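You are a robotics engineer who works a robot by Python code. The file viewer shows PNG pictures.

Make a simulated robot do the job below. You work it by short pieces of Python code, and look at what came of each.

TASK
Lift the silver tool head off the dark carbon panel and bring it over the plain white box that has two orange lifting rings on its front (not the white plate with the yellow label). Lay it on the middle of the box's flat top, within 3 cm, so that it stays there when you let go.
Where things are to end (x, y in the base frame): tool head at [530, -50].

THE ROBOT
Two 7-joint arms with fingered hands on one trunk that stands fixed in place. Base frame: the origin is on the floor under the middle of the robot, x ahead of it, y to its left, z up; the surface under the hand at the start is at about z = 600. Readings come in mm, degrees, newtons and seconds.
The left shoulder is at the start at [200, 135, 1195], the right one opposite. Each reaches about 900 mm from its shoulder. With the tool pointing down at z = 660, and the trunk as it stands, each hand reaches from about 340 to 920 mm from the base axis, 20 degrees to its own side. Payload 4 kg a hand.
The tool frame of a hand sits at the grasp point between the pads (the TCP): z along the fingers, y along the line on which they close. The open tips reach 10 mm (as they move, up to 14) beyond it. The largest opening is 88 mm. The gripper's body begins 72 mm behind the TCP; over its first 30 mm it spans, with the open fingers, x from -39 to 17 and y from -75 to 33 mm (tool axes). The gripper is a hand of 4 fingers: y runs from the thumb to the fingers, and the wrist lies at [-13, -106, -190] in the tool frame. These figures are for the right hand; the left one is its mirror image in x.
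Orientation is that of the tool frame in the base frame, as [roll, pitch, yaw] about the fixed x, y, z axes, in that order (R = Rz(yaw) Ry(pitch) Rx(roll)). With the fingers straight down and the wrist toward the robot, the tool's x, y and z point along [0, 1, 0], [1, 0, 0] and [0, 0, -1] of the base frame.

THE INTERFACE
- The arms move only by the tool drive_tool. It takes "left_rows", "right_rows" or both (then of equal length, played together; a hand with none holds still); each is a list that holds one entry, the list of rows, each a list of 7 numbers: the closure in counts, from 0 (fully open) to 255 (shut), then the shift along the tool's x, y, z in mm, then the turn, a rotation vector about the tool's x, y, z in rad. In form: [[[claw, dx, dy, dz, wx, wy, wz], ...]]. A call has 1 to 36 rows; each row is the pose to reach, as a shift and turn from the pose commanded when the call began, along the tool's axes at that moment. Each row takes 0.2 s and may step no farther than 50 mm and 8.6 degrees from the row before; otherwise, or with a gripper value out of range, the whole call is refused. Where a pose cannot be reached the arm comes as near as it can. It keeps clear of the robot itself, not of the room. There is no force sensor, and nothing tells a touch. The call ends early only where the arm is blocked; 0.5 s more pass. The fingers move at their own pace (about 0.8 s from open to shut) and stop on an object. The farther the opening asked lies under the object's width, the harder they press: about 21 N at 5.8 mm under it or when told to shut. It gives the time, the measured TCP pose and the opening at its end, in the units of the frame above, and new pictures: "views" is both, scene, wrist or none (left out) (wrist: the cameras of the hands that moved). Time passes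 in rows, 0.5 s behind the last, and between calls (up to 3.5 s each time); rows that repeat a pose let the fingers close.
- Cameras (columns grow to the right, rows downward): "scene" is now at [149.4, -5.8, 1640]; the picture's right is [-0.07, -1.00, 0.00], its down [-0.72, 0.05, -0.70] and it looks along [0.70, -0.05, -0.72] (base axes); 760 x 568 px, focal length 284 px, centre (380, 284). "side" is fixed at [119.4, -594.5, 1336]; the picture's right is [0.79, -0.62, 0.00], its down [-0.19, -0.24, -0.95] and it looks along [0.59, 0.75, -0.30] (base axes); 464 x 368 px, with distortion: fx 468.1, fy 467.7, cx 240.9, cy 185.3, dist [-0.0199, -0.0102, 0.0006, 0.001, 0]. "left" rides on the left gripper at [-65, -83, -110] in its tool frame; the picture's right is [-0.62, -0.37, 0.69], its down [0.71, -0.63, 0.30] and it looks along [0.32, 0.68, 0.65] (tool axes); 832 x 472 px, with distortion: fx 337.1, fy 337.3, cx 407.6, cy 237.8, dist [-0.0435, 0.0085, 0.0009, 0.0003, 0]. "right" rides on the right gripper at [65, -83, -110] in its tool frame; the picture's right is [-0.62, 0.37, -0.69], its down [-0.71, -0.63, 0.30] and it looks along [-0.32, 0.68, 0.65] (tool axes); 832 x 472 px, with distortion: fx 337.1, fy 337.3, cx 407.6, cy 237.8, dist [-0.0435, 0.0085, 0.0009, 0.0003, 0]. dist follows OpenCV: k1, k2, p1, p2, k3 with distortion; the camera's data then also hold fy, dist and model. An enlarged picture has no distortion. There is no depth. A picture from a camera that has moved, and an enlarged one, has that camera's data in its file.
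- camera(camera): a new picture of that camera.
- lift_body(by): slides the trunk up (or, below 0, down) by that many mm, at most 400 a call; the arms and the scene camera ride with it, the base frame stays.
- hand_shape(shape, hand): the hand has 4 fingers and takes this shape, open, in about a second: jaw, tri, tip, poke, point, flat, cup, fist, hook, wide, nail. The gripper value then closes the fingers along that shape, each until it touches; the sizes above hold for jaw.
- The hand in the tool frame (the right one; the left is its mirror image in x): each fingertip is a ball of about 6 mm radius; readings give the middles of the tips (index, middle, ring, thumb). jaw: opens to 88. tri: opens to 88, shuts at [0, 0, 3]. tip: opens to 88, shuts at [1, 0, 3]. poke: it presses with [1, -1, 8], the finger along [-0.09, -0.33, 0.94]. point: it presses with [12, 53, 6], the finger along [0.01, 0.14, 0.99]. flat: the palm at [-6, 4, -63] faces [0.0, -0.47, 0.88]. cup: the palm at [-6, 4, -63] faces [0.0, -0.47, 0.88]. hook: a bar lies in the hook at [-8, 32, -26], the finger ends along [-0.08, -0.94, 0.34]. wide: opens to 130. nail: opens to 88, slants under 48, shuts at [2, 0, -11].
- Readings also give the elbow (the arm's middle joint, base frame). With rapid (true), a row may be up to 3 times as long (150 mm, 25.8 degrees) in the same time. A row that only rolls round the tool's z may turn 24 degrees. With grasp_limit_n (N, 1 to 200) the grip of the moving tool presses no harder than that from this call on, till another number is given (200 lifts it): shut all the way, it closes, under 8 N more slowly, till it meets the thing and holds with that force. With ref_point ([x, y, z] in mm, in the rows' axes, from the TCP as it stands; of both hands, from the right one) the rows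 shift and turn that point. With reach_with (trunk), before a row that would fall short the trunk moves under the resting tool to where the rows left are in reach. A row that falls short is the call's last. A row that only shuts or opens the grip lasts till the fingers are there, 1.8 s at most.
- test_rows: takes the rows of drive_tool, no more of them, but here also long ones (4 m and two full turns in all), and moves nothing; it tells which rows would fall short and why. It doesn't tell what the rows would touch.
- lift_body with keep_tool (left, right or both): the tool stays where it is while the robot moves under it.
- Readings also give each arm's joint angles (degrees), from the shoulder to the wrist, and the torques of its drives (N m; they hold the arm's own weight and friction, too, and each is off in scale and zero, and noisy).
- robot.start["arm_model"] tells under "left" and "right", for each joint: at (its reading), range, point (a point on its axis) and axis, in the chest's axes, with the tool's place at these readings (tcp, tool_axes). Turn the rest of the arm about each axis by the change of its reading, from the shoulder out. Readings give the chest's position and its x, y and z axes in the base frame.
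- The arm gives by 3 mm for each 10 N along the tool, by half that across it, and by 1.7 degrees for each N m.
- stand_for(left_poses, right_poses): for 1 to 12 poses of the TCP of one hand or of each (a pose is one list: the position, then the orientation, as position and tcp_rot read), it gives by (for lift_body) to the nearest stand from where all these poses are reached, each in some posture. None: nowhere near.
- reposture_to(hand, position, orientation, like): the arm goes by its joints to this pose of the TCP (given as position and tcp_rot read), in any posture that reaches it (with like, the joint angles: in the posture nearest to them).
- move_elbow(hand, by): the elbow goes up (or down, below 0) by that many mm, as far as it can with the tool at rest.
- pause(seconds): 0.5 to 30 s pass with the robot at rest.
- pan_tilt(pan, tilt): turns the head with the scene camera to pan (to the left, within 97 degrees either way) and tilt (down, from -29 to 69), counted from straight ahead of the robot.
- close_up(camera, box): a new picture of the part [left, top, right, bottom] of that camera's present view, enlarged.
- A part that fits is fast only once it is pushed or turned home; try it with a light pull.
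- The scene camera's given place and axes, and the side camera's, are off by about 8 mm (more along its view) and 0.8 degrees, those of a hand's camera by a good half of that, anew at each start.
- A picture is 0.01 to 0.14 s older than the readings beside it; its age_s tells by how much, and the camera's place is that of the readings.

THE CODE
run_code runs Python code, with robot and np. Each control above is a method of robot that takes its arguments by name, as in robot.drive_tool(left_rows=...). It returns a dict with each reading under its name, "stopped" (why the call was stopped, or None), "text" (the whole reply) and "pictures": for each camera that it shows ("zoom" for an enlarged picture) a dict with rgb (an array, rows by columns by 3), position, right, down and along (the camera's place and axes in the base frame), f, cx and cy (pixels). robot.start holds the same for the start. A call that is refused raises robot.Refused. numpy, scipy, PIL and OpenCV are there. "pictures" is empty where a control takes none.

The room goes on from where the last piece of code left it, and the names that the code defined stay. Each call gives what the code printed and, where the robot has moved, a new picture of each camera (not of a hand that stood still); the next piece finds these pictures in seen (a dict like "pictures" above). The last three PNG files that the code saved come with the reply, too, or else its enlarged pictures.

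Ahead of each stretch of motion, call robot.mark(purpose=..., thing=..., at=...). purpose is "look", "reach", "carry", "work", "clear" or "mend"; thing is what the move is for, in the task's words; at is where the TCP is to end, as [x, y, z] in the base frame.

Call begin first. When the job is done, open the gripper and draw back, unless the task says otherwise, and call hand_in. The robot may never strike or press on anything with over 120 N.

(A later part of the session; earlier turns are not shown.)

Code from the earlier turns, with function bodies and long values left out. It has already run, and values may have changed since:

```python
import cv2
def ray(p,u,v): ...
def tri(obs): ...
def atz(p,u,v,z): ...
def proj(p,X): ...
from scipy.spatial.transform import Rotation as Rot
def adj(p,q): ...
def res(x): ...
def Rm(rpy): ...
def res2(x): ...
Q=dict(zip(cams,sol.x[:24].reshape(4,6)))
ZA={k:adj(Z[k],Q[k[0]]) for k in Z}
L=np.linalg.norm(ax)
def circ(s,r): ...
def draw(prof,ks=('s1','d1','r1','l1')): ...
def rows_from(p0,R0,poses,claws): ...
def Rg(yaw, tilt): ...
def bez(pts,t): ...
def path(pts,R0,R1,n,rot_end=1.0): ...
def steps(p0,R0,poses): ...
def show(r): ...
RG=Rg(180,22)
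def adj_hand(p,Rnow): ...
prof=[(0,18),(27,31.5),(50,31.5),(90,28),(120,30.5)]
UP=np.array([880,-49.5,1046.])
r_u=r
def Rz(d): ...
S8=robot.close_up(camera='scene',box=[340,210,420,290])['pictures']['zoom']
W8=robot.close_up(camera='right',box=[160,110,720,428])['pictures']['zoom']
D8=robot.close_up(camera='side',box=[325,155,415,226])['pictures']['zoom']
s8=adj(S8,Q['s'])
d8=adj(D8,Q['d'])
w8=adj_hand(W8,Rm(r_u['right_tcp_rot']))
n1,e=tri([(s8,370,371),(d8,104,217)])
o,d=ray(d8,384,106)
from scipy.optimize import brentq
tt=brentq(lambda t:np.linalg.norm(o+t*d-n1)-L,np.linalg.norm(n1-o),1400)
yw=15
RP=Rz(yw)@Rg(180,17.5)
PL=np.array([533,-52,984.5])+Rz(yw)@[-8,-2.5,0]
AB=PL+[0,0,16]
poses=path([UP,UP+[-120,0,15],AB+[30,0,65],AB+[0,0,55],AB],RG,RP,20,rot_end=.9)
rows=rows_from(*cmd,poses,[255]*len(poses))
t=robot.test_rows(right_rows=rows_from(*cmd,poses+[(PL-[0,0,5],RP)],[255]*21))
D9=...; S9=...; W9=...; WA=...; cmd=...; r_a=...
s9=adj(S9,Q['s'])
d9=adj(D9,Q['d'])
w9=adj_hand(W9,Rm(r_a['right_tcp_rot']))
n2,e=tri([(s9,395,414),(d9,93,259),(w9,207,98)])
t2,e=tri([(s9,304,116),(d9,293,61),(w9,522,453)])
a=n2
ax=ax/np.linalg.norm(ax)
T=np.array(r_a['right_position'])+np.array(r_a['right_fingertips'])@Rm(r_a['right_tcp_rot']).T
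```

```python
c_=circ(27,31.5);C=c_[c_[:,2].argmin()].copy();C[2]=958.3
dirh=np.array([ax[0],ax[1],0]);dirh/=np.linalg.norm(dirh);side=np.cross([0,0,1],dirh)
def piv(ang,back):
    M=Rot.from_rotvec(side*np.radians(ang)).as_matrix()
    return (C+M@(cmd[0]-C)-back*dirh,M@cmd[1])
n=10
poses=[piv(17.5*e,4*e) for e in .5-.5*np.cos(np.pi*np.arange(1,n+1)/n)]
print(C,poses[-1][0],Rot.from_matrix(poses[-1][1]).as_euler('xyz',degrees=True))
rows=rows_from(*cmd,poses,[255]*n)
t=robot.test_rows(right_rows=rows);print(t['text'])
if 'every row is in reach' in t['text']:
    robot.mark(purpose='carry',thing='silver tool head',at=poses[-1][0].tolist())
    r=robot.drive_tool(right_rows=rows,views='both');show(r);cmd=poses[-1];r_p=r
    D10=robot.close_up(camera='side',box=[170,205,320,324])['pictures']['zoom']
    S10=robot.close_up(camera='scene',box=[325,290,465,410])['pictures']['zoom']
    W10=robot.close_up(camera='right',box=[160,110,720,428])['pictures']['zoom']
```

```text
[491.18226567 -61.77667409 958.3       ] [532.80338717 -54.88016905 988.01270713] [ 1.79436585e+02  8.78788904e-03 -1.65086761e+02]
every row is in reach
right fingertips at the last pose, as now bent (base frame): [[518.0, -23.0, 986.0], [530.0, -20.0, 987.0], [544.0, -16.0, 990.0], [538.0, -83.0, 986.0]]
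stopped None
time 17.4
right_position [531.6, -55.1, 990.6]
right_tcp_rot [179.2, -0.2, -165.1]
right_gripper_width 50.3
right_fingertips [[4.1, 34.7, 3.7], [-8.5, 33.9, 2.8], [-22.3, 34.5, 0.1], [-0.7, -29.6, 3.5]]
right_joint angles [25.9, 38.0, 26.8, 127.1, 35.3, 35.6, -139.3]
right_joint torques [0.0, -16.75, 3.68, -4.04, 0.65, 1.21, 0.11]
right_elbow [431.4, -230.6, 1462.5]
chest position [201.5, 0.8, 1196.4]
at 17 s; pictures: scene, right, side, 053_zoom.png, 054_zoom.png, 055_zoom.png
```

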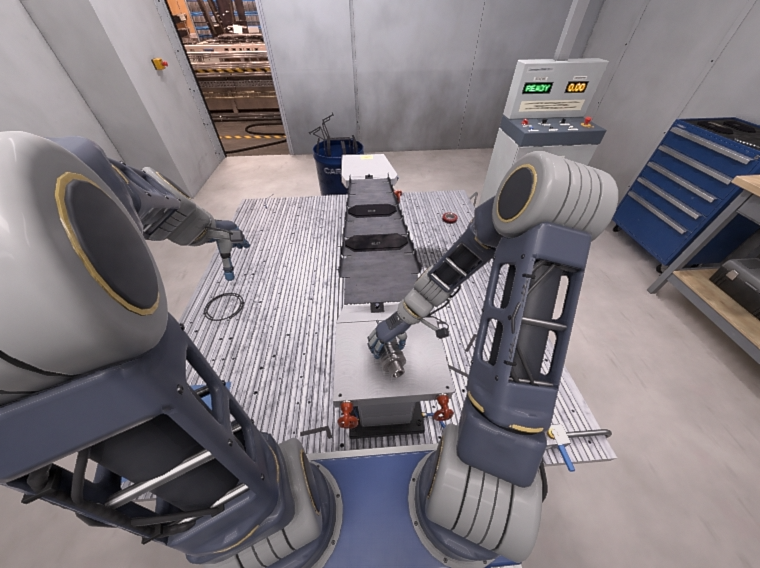

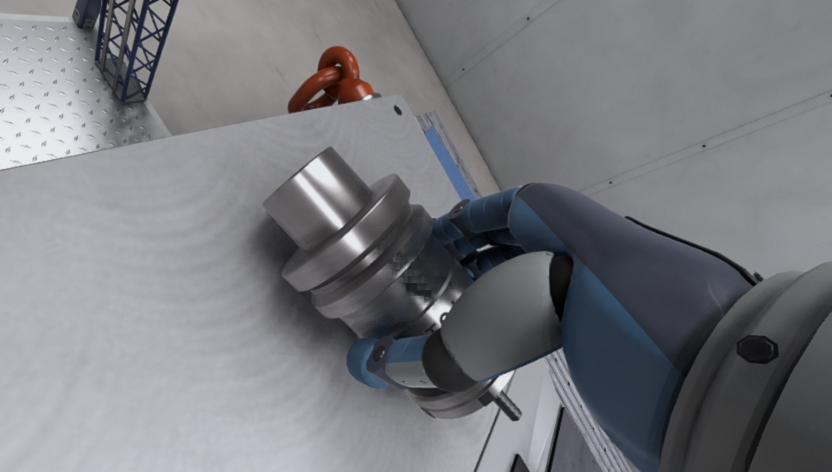

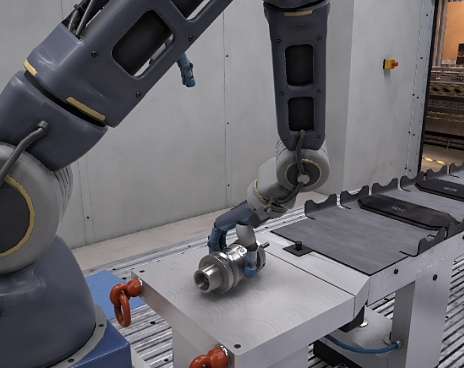

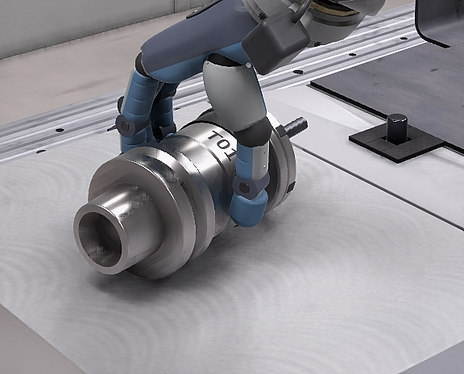

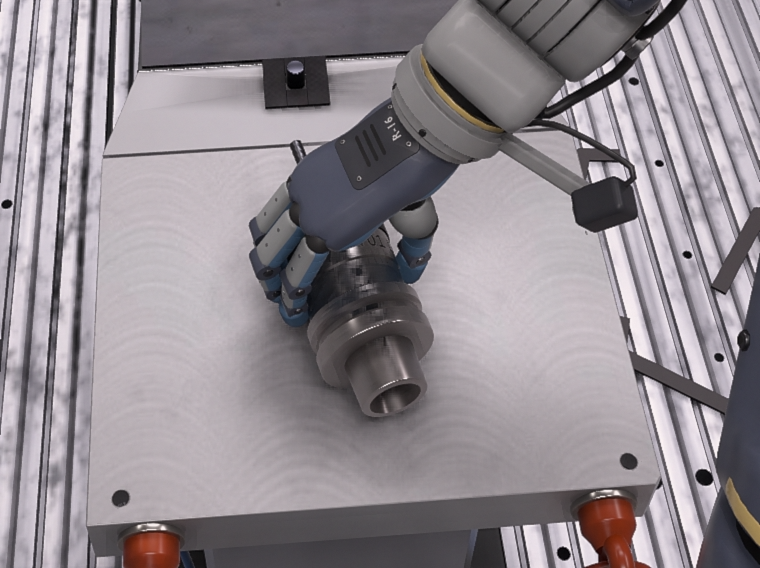

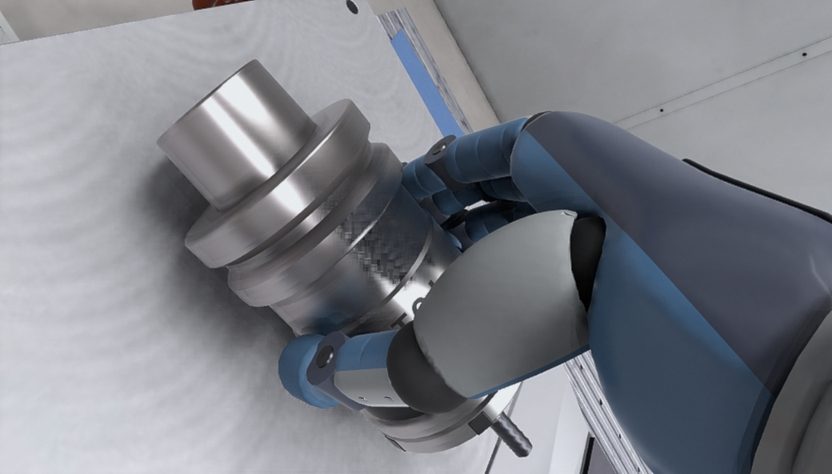

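```python
s10=adj(S10,Q['s']);d10=adj(D10,Q['d']);w10=adj_hand(W10,Rm(r_p['right_tcp_rot']))
n3,e=tri([(s10,395,399),(d10,100,239)]);print('near',n3,e,tri([(s10,395,399),(d10,100,239),(w10,207,100)]))
t3,e=tri([(s10,296,144),(d10,303,124)]);print('tip',t3,e,tri([(s10,296,144),(d10,303,124),(w10,524,450)]))
a=n3;ax=t3-n3;print(np.linalg.norm(ax));ax=ax/np.linalg.norm(ax)
print('pitch',np.degrees(np.arcsin(ax[2])),'yaw',np.degrees(np.arctan2(ax[1],ax[0])))
for s_,r_ in prof:print(s_,circ(s_,r_)[:,2].min().round(1))
for s_ in(60,70,86):print(s_,(a+s_*ax).round(1))
```

```text
near [462.5 -68.4 990.2] [0.1, 0.1] (array([460.8, -68.9, 992. ]), [1.0, 1.6, 1.6])
tip [628.3 -28.1 990.2] [0.1, 0.1] (array([627.2, -27.7, 990.8]), [0.6, 1.2, 1.7])
170.6274596892305
pitch 0.0 yaw 13.66160689411814
0 972.2
27 958.7
50 958.7
90 962.2
120 959.7
60 [520.8 -54.2 990.2]
70 [530.5 -51.9 990.2]
86 [546.1 -48.1 990.2]
at 17 s; pictures: none, as the robot has not moved
```

```python
cl=[135,124,113,102,90,75,60]
p1=cmd[0]+[-0.5,0,1.5]
poses=[(cmd[0]+(p1-cmd[0])*min(1,(i+1)/3),cmd[1]) for i in range(len(cl))]
robot.mark(purpose='clear',thing='silver tool head',at=p1.tolist())
r=robot.drive_tool(right_rows=rows_from(*cmd,poses,cl),views='both');show(r);cmd=poses[-1];r_o=r
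D11=robot.close_up(camera='side',box=[170,205,320,324])['pictures']['zoom']
S11=robot.close_up(camera='scene',box=[325,290,465,410])['pictures']['zoom']
W11=robot.close_up(camera='right',box=[160,110,720,428])['pictures']['zoom']
```

```text
stopped None
time 19.3
right_position [531.7, -54.9, 991.1]
right_tcp_rot [179.2, -0.1, -165.1]
right_gripper_width 65.9
right_fingertips [[5.3, 39.3, 2.6], [-8.6, 39.0, 2.7], [-23.2, 39.9, 0.1], [0.4, -40.6, 1.5]]
right_joint angles [26.0, 38.0, 27.0, 127.2, 35.4, 35.5, -139.4]
right_joint torques [-0.32, -13.8, 2.28, -2.29, 0.22, 0.38, 0.06]
right_elbow [429.7, -230.6, 1462.6]
chest position [201.3, 0.8, 1196.5]
at 19 s; pictures: scene, right, side, 058_zoom.png, 059_zoom.png, 060_zoom.png
```

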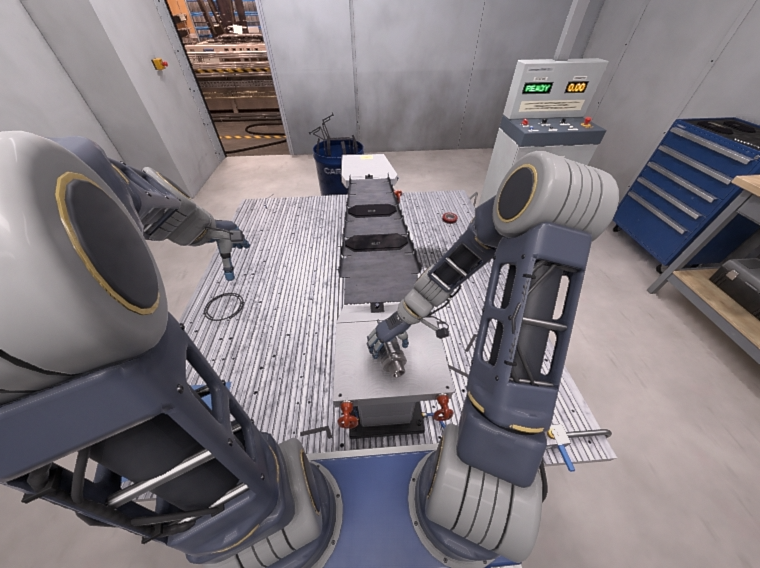

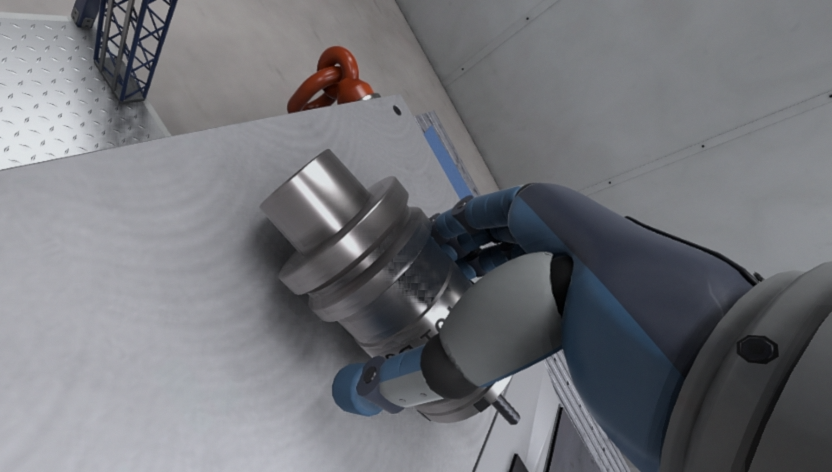

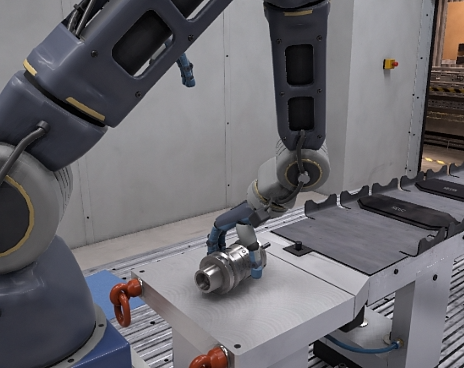

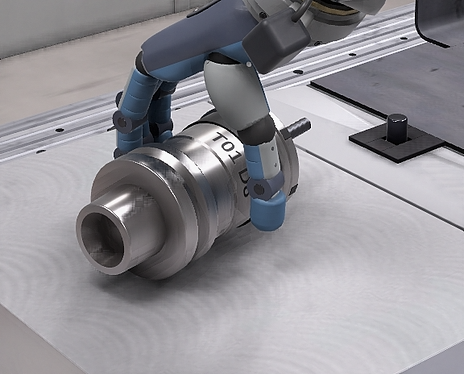

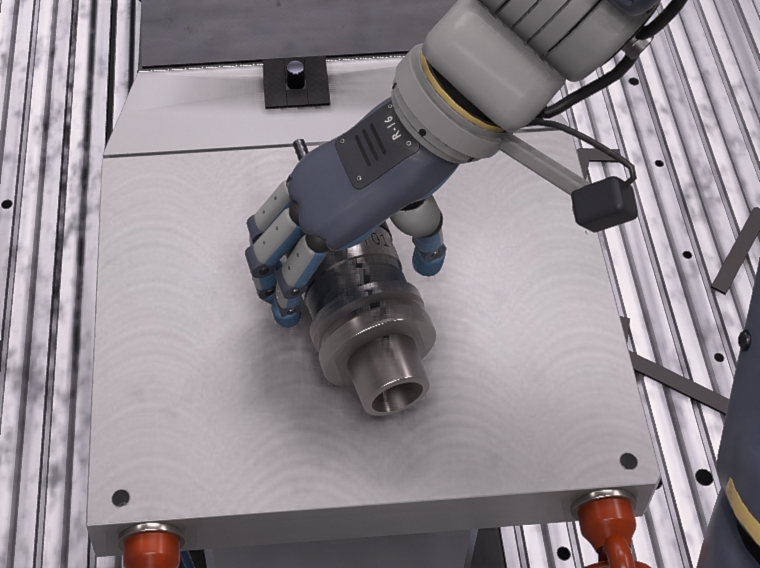

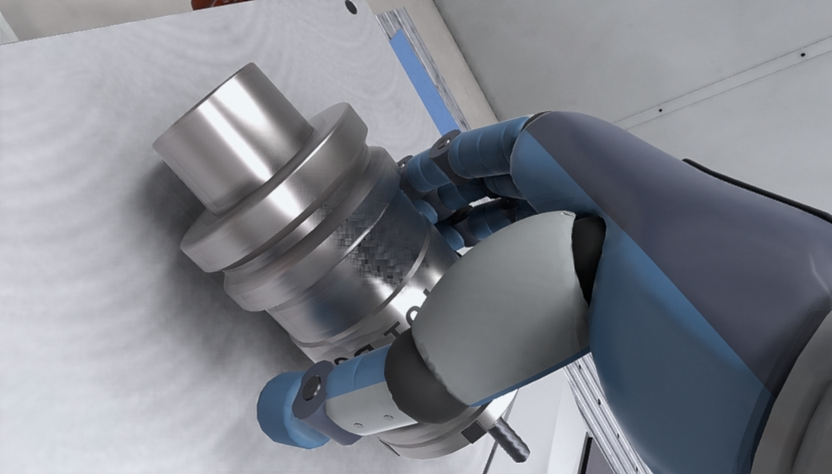

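```python
c=robot.close_up(camera='right',box=[160,110,720,428]);print(c['text'][:200])
W12=c['pictures']['zoom']
def flow(A,B,box):
    x0,y0,x1,y1=box
    g=lambda p:cv2.cvtColor(np.ascontiguousarray(p['rgb']),cv2.COLOR_RGB2GRAY)[y0:y1,x0:x1].astype(np.float32)
    return cv2.phaseCorrelate(g(A),g(B))
print(flow(W10,W11,(140,50,380,300)),flow(W11,W12,(140,50,380,300)))
```

```text
1.43 times; it has an f, cx and cy of its own
((-3.061203648073999, 4.077639621602998), 0.5762788917541504) ((0.003060037159329454, 0.0035230726537918144), 1.0031494791666666)
at 19 s; pictures: 062_zoom.png
```

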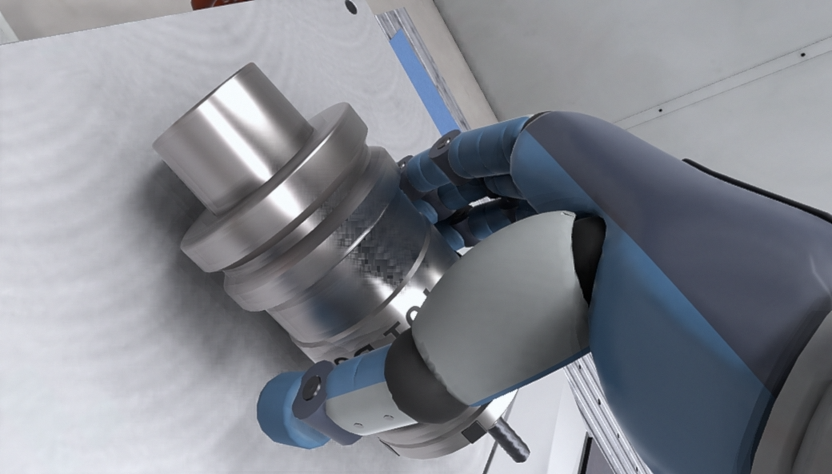

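```python
END=cmd[0]+[0,-70,170]
poses=[(cmd[0],cmd[1])]+path([cmd[0],cmd[0]+[0,0,100],cmd[0]+[0,0,140],END],cmd[1],cmd[1],11)
cl=[25]+[0]*11
print([(p-cmd[0]).round(0).tolist() for p,_ in poses])
rows=rows_from(*cmd,poses,cl)
t=robot.test_rows(right_rows=rows);print(t['text'])
if 'every row is in reach' in t['text']:
    robot.mark(purpose='clear',thing='silver tool head',at=END.tolist())
    r=robot.drive_tool(right_rows=rows,views='both');show(r);cmd=poses[-1];r_e=r
    D13=robot.close_up(camera='side',box=[170,205,320,324])['pictures']['zoom']
    S13=robot.close_up(camera='scene',box=[325,290,465,410])['pictures']['zoom']
```

```text
[[0.0, 0.0, 0.0], [0.0, -0.0, 4.0], [0.0, -0.0, 16.0], [0.0, -0.0, 34.0], [0.0, -1.0, 58.0], [0.0, -3.0, 86.0], [0.0, -9.0, 113.0], [0.0, -22.0, 137.0], [0.0, -40.0, 153.0], [0.0, -56.0, 163.0], [0.0, -66.0, 168.0], [0.0, -70.0, 170.0]]
every row is in reach
right fingertips at the last pose, as now bent (base frame): [[516.0, -89.0, 1158.0], [529.0, -85.0, 1158.0], [543.0, -80.0, 1161.0], [541.0, -165.0, 1158.0]]
stopped None
time 22.5
right_position [532.1, -125.0, 1161.7]
right_tcp_rot [179.1, -0.1, -165.2]
right_gripper_width 85.6
right_fingertips [[6.0, 48.9, 2.2], [-8.9, 49.7, 4.0], [-23.2, 49.7, -0.6], [-0.3, -50.9, 1.3]]
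right_joint angles [35.9, 14.8, 25.1, 118.9, 29.7, 68.4, -131.7]
right_joint torques [-0.65, -10.49, 1.31, -4.55, 0.36, 0.31, 0.09]
right_elbow [308.9, -194.9, 1538.7]
chest position [201.1, 0.8, 1196.5]
at 22 s; pictures: scene, right, side, 065_zoom.png, 066_zoom.png
```

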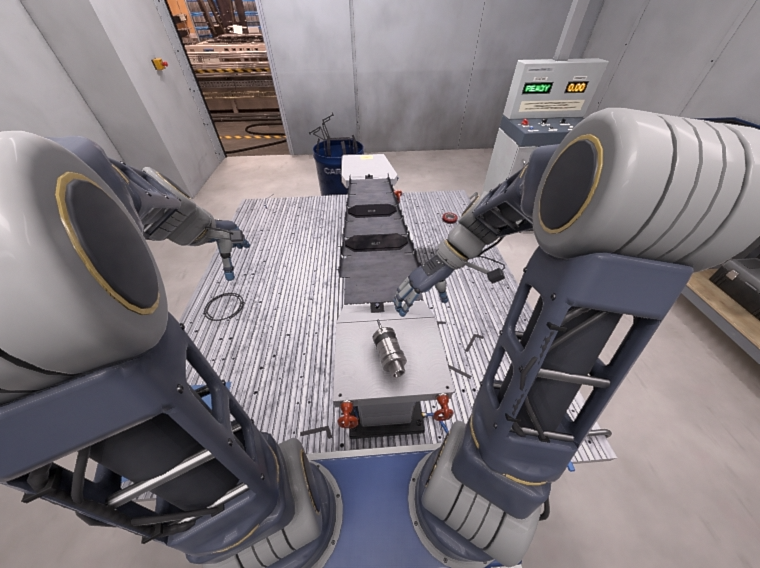

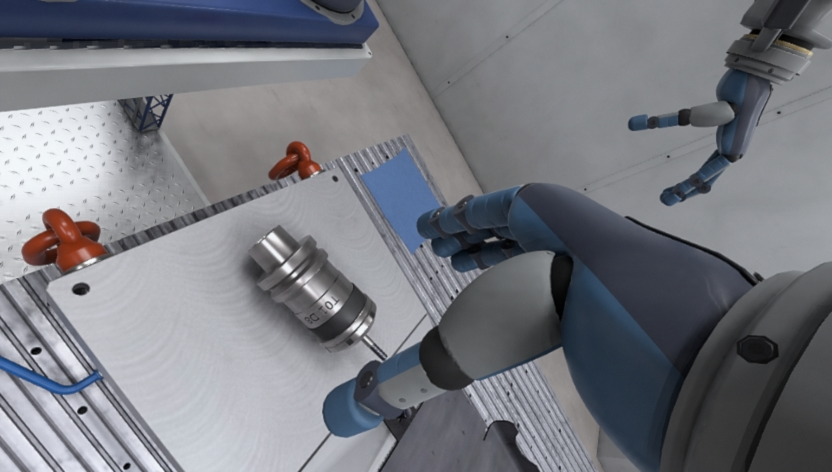

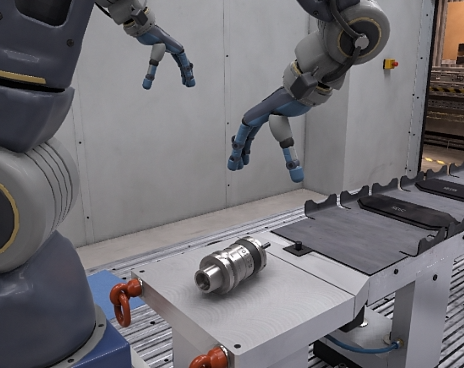

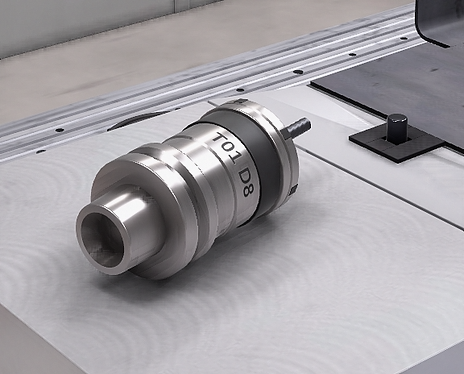

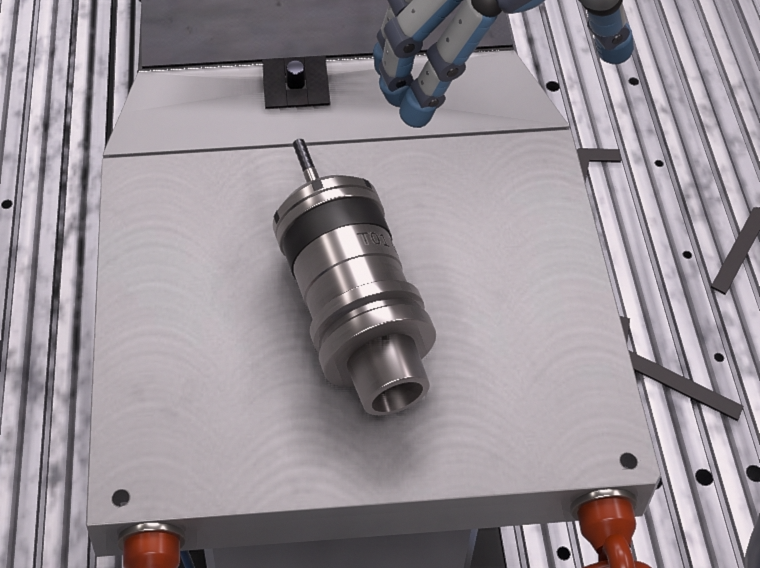

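```python
s13=adj(S13,Q['s']);d13=adj(D13,Q['d'])
n4,e1=tri([(s13,397,397),(d13,103,239)]);t4,e2=tri([(s13,299,142),(d13,307,124)])
ax=(t4-n4)/np.linalg.norm(t4-n4);print(n4,t4,e1,e2)
for s_ in(60,70,86):
    c=n4+s_*ax;print(s_,c.round(1),np.linalg.norm(c[:2]-[530,-50]).round(1))
print('drift px',flow(S11,S13,(310,320,450,430)),flow(D11,D13,(70,170,200,290)))
```

```text
[463.3 -69.6 990.3] [629.5 -30.  990.5] [0.2, 0.2] [0.2, 0.2]
60 [521.7 -55.7 990.4] 10.1
70 [531.4 -53.4 990.4] 3.7
86 [547.  -49.7 990.4] 17.0
drift px ((-0.10044337254473135, -0.07564331671490976), 0.8369262673236706) ((0.6182571118461766, -0.20809329763881124), 0.6563909800258684)
at 22 s; pictures: none, as the robot has not moved
```

Request:
hand_in()

```text
Handed in.
```

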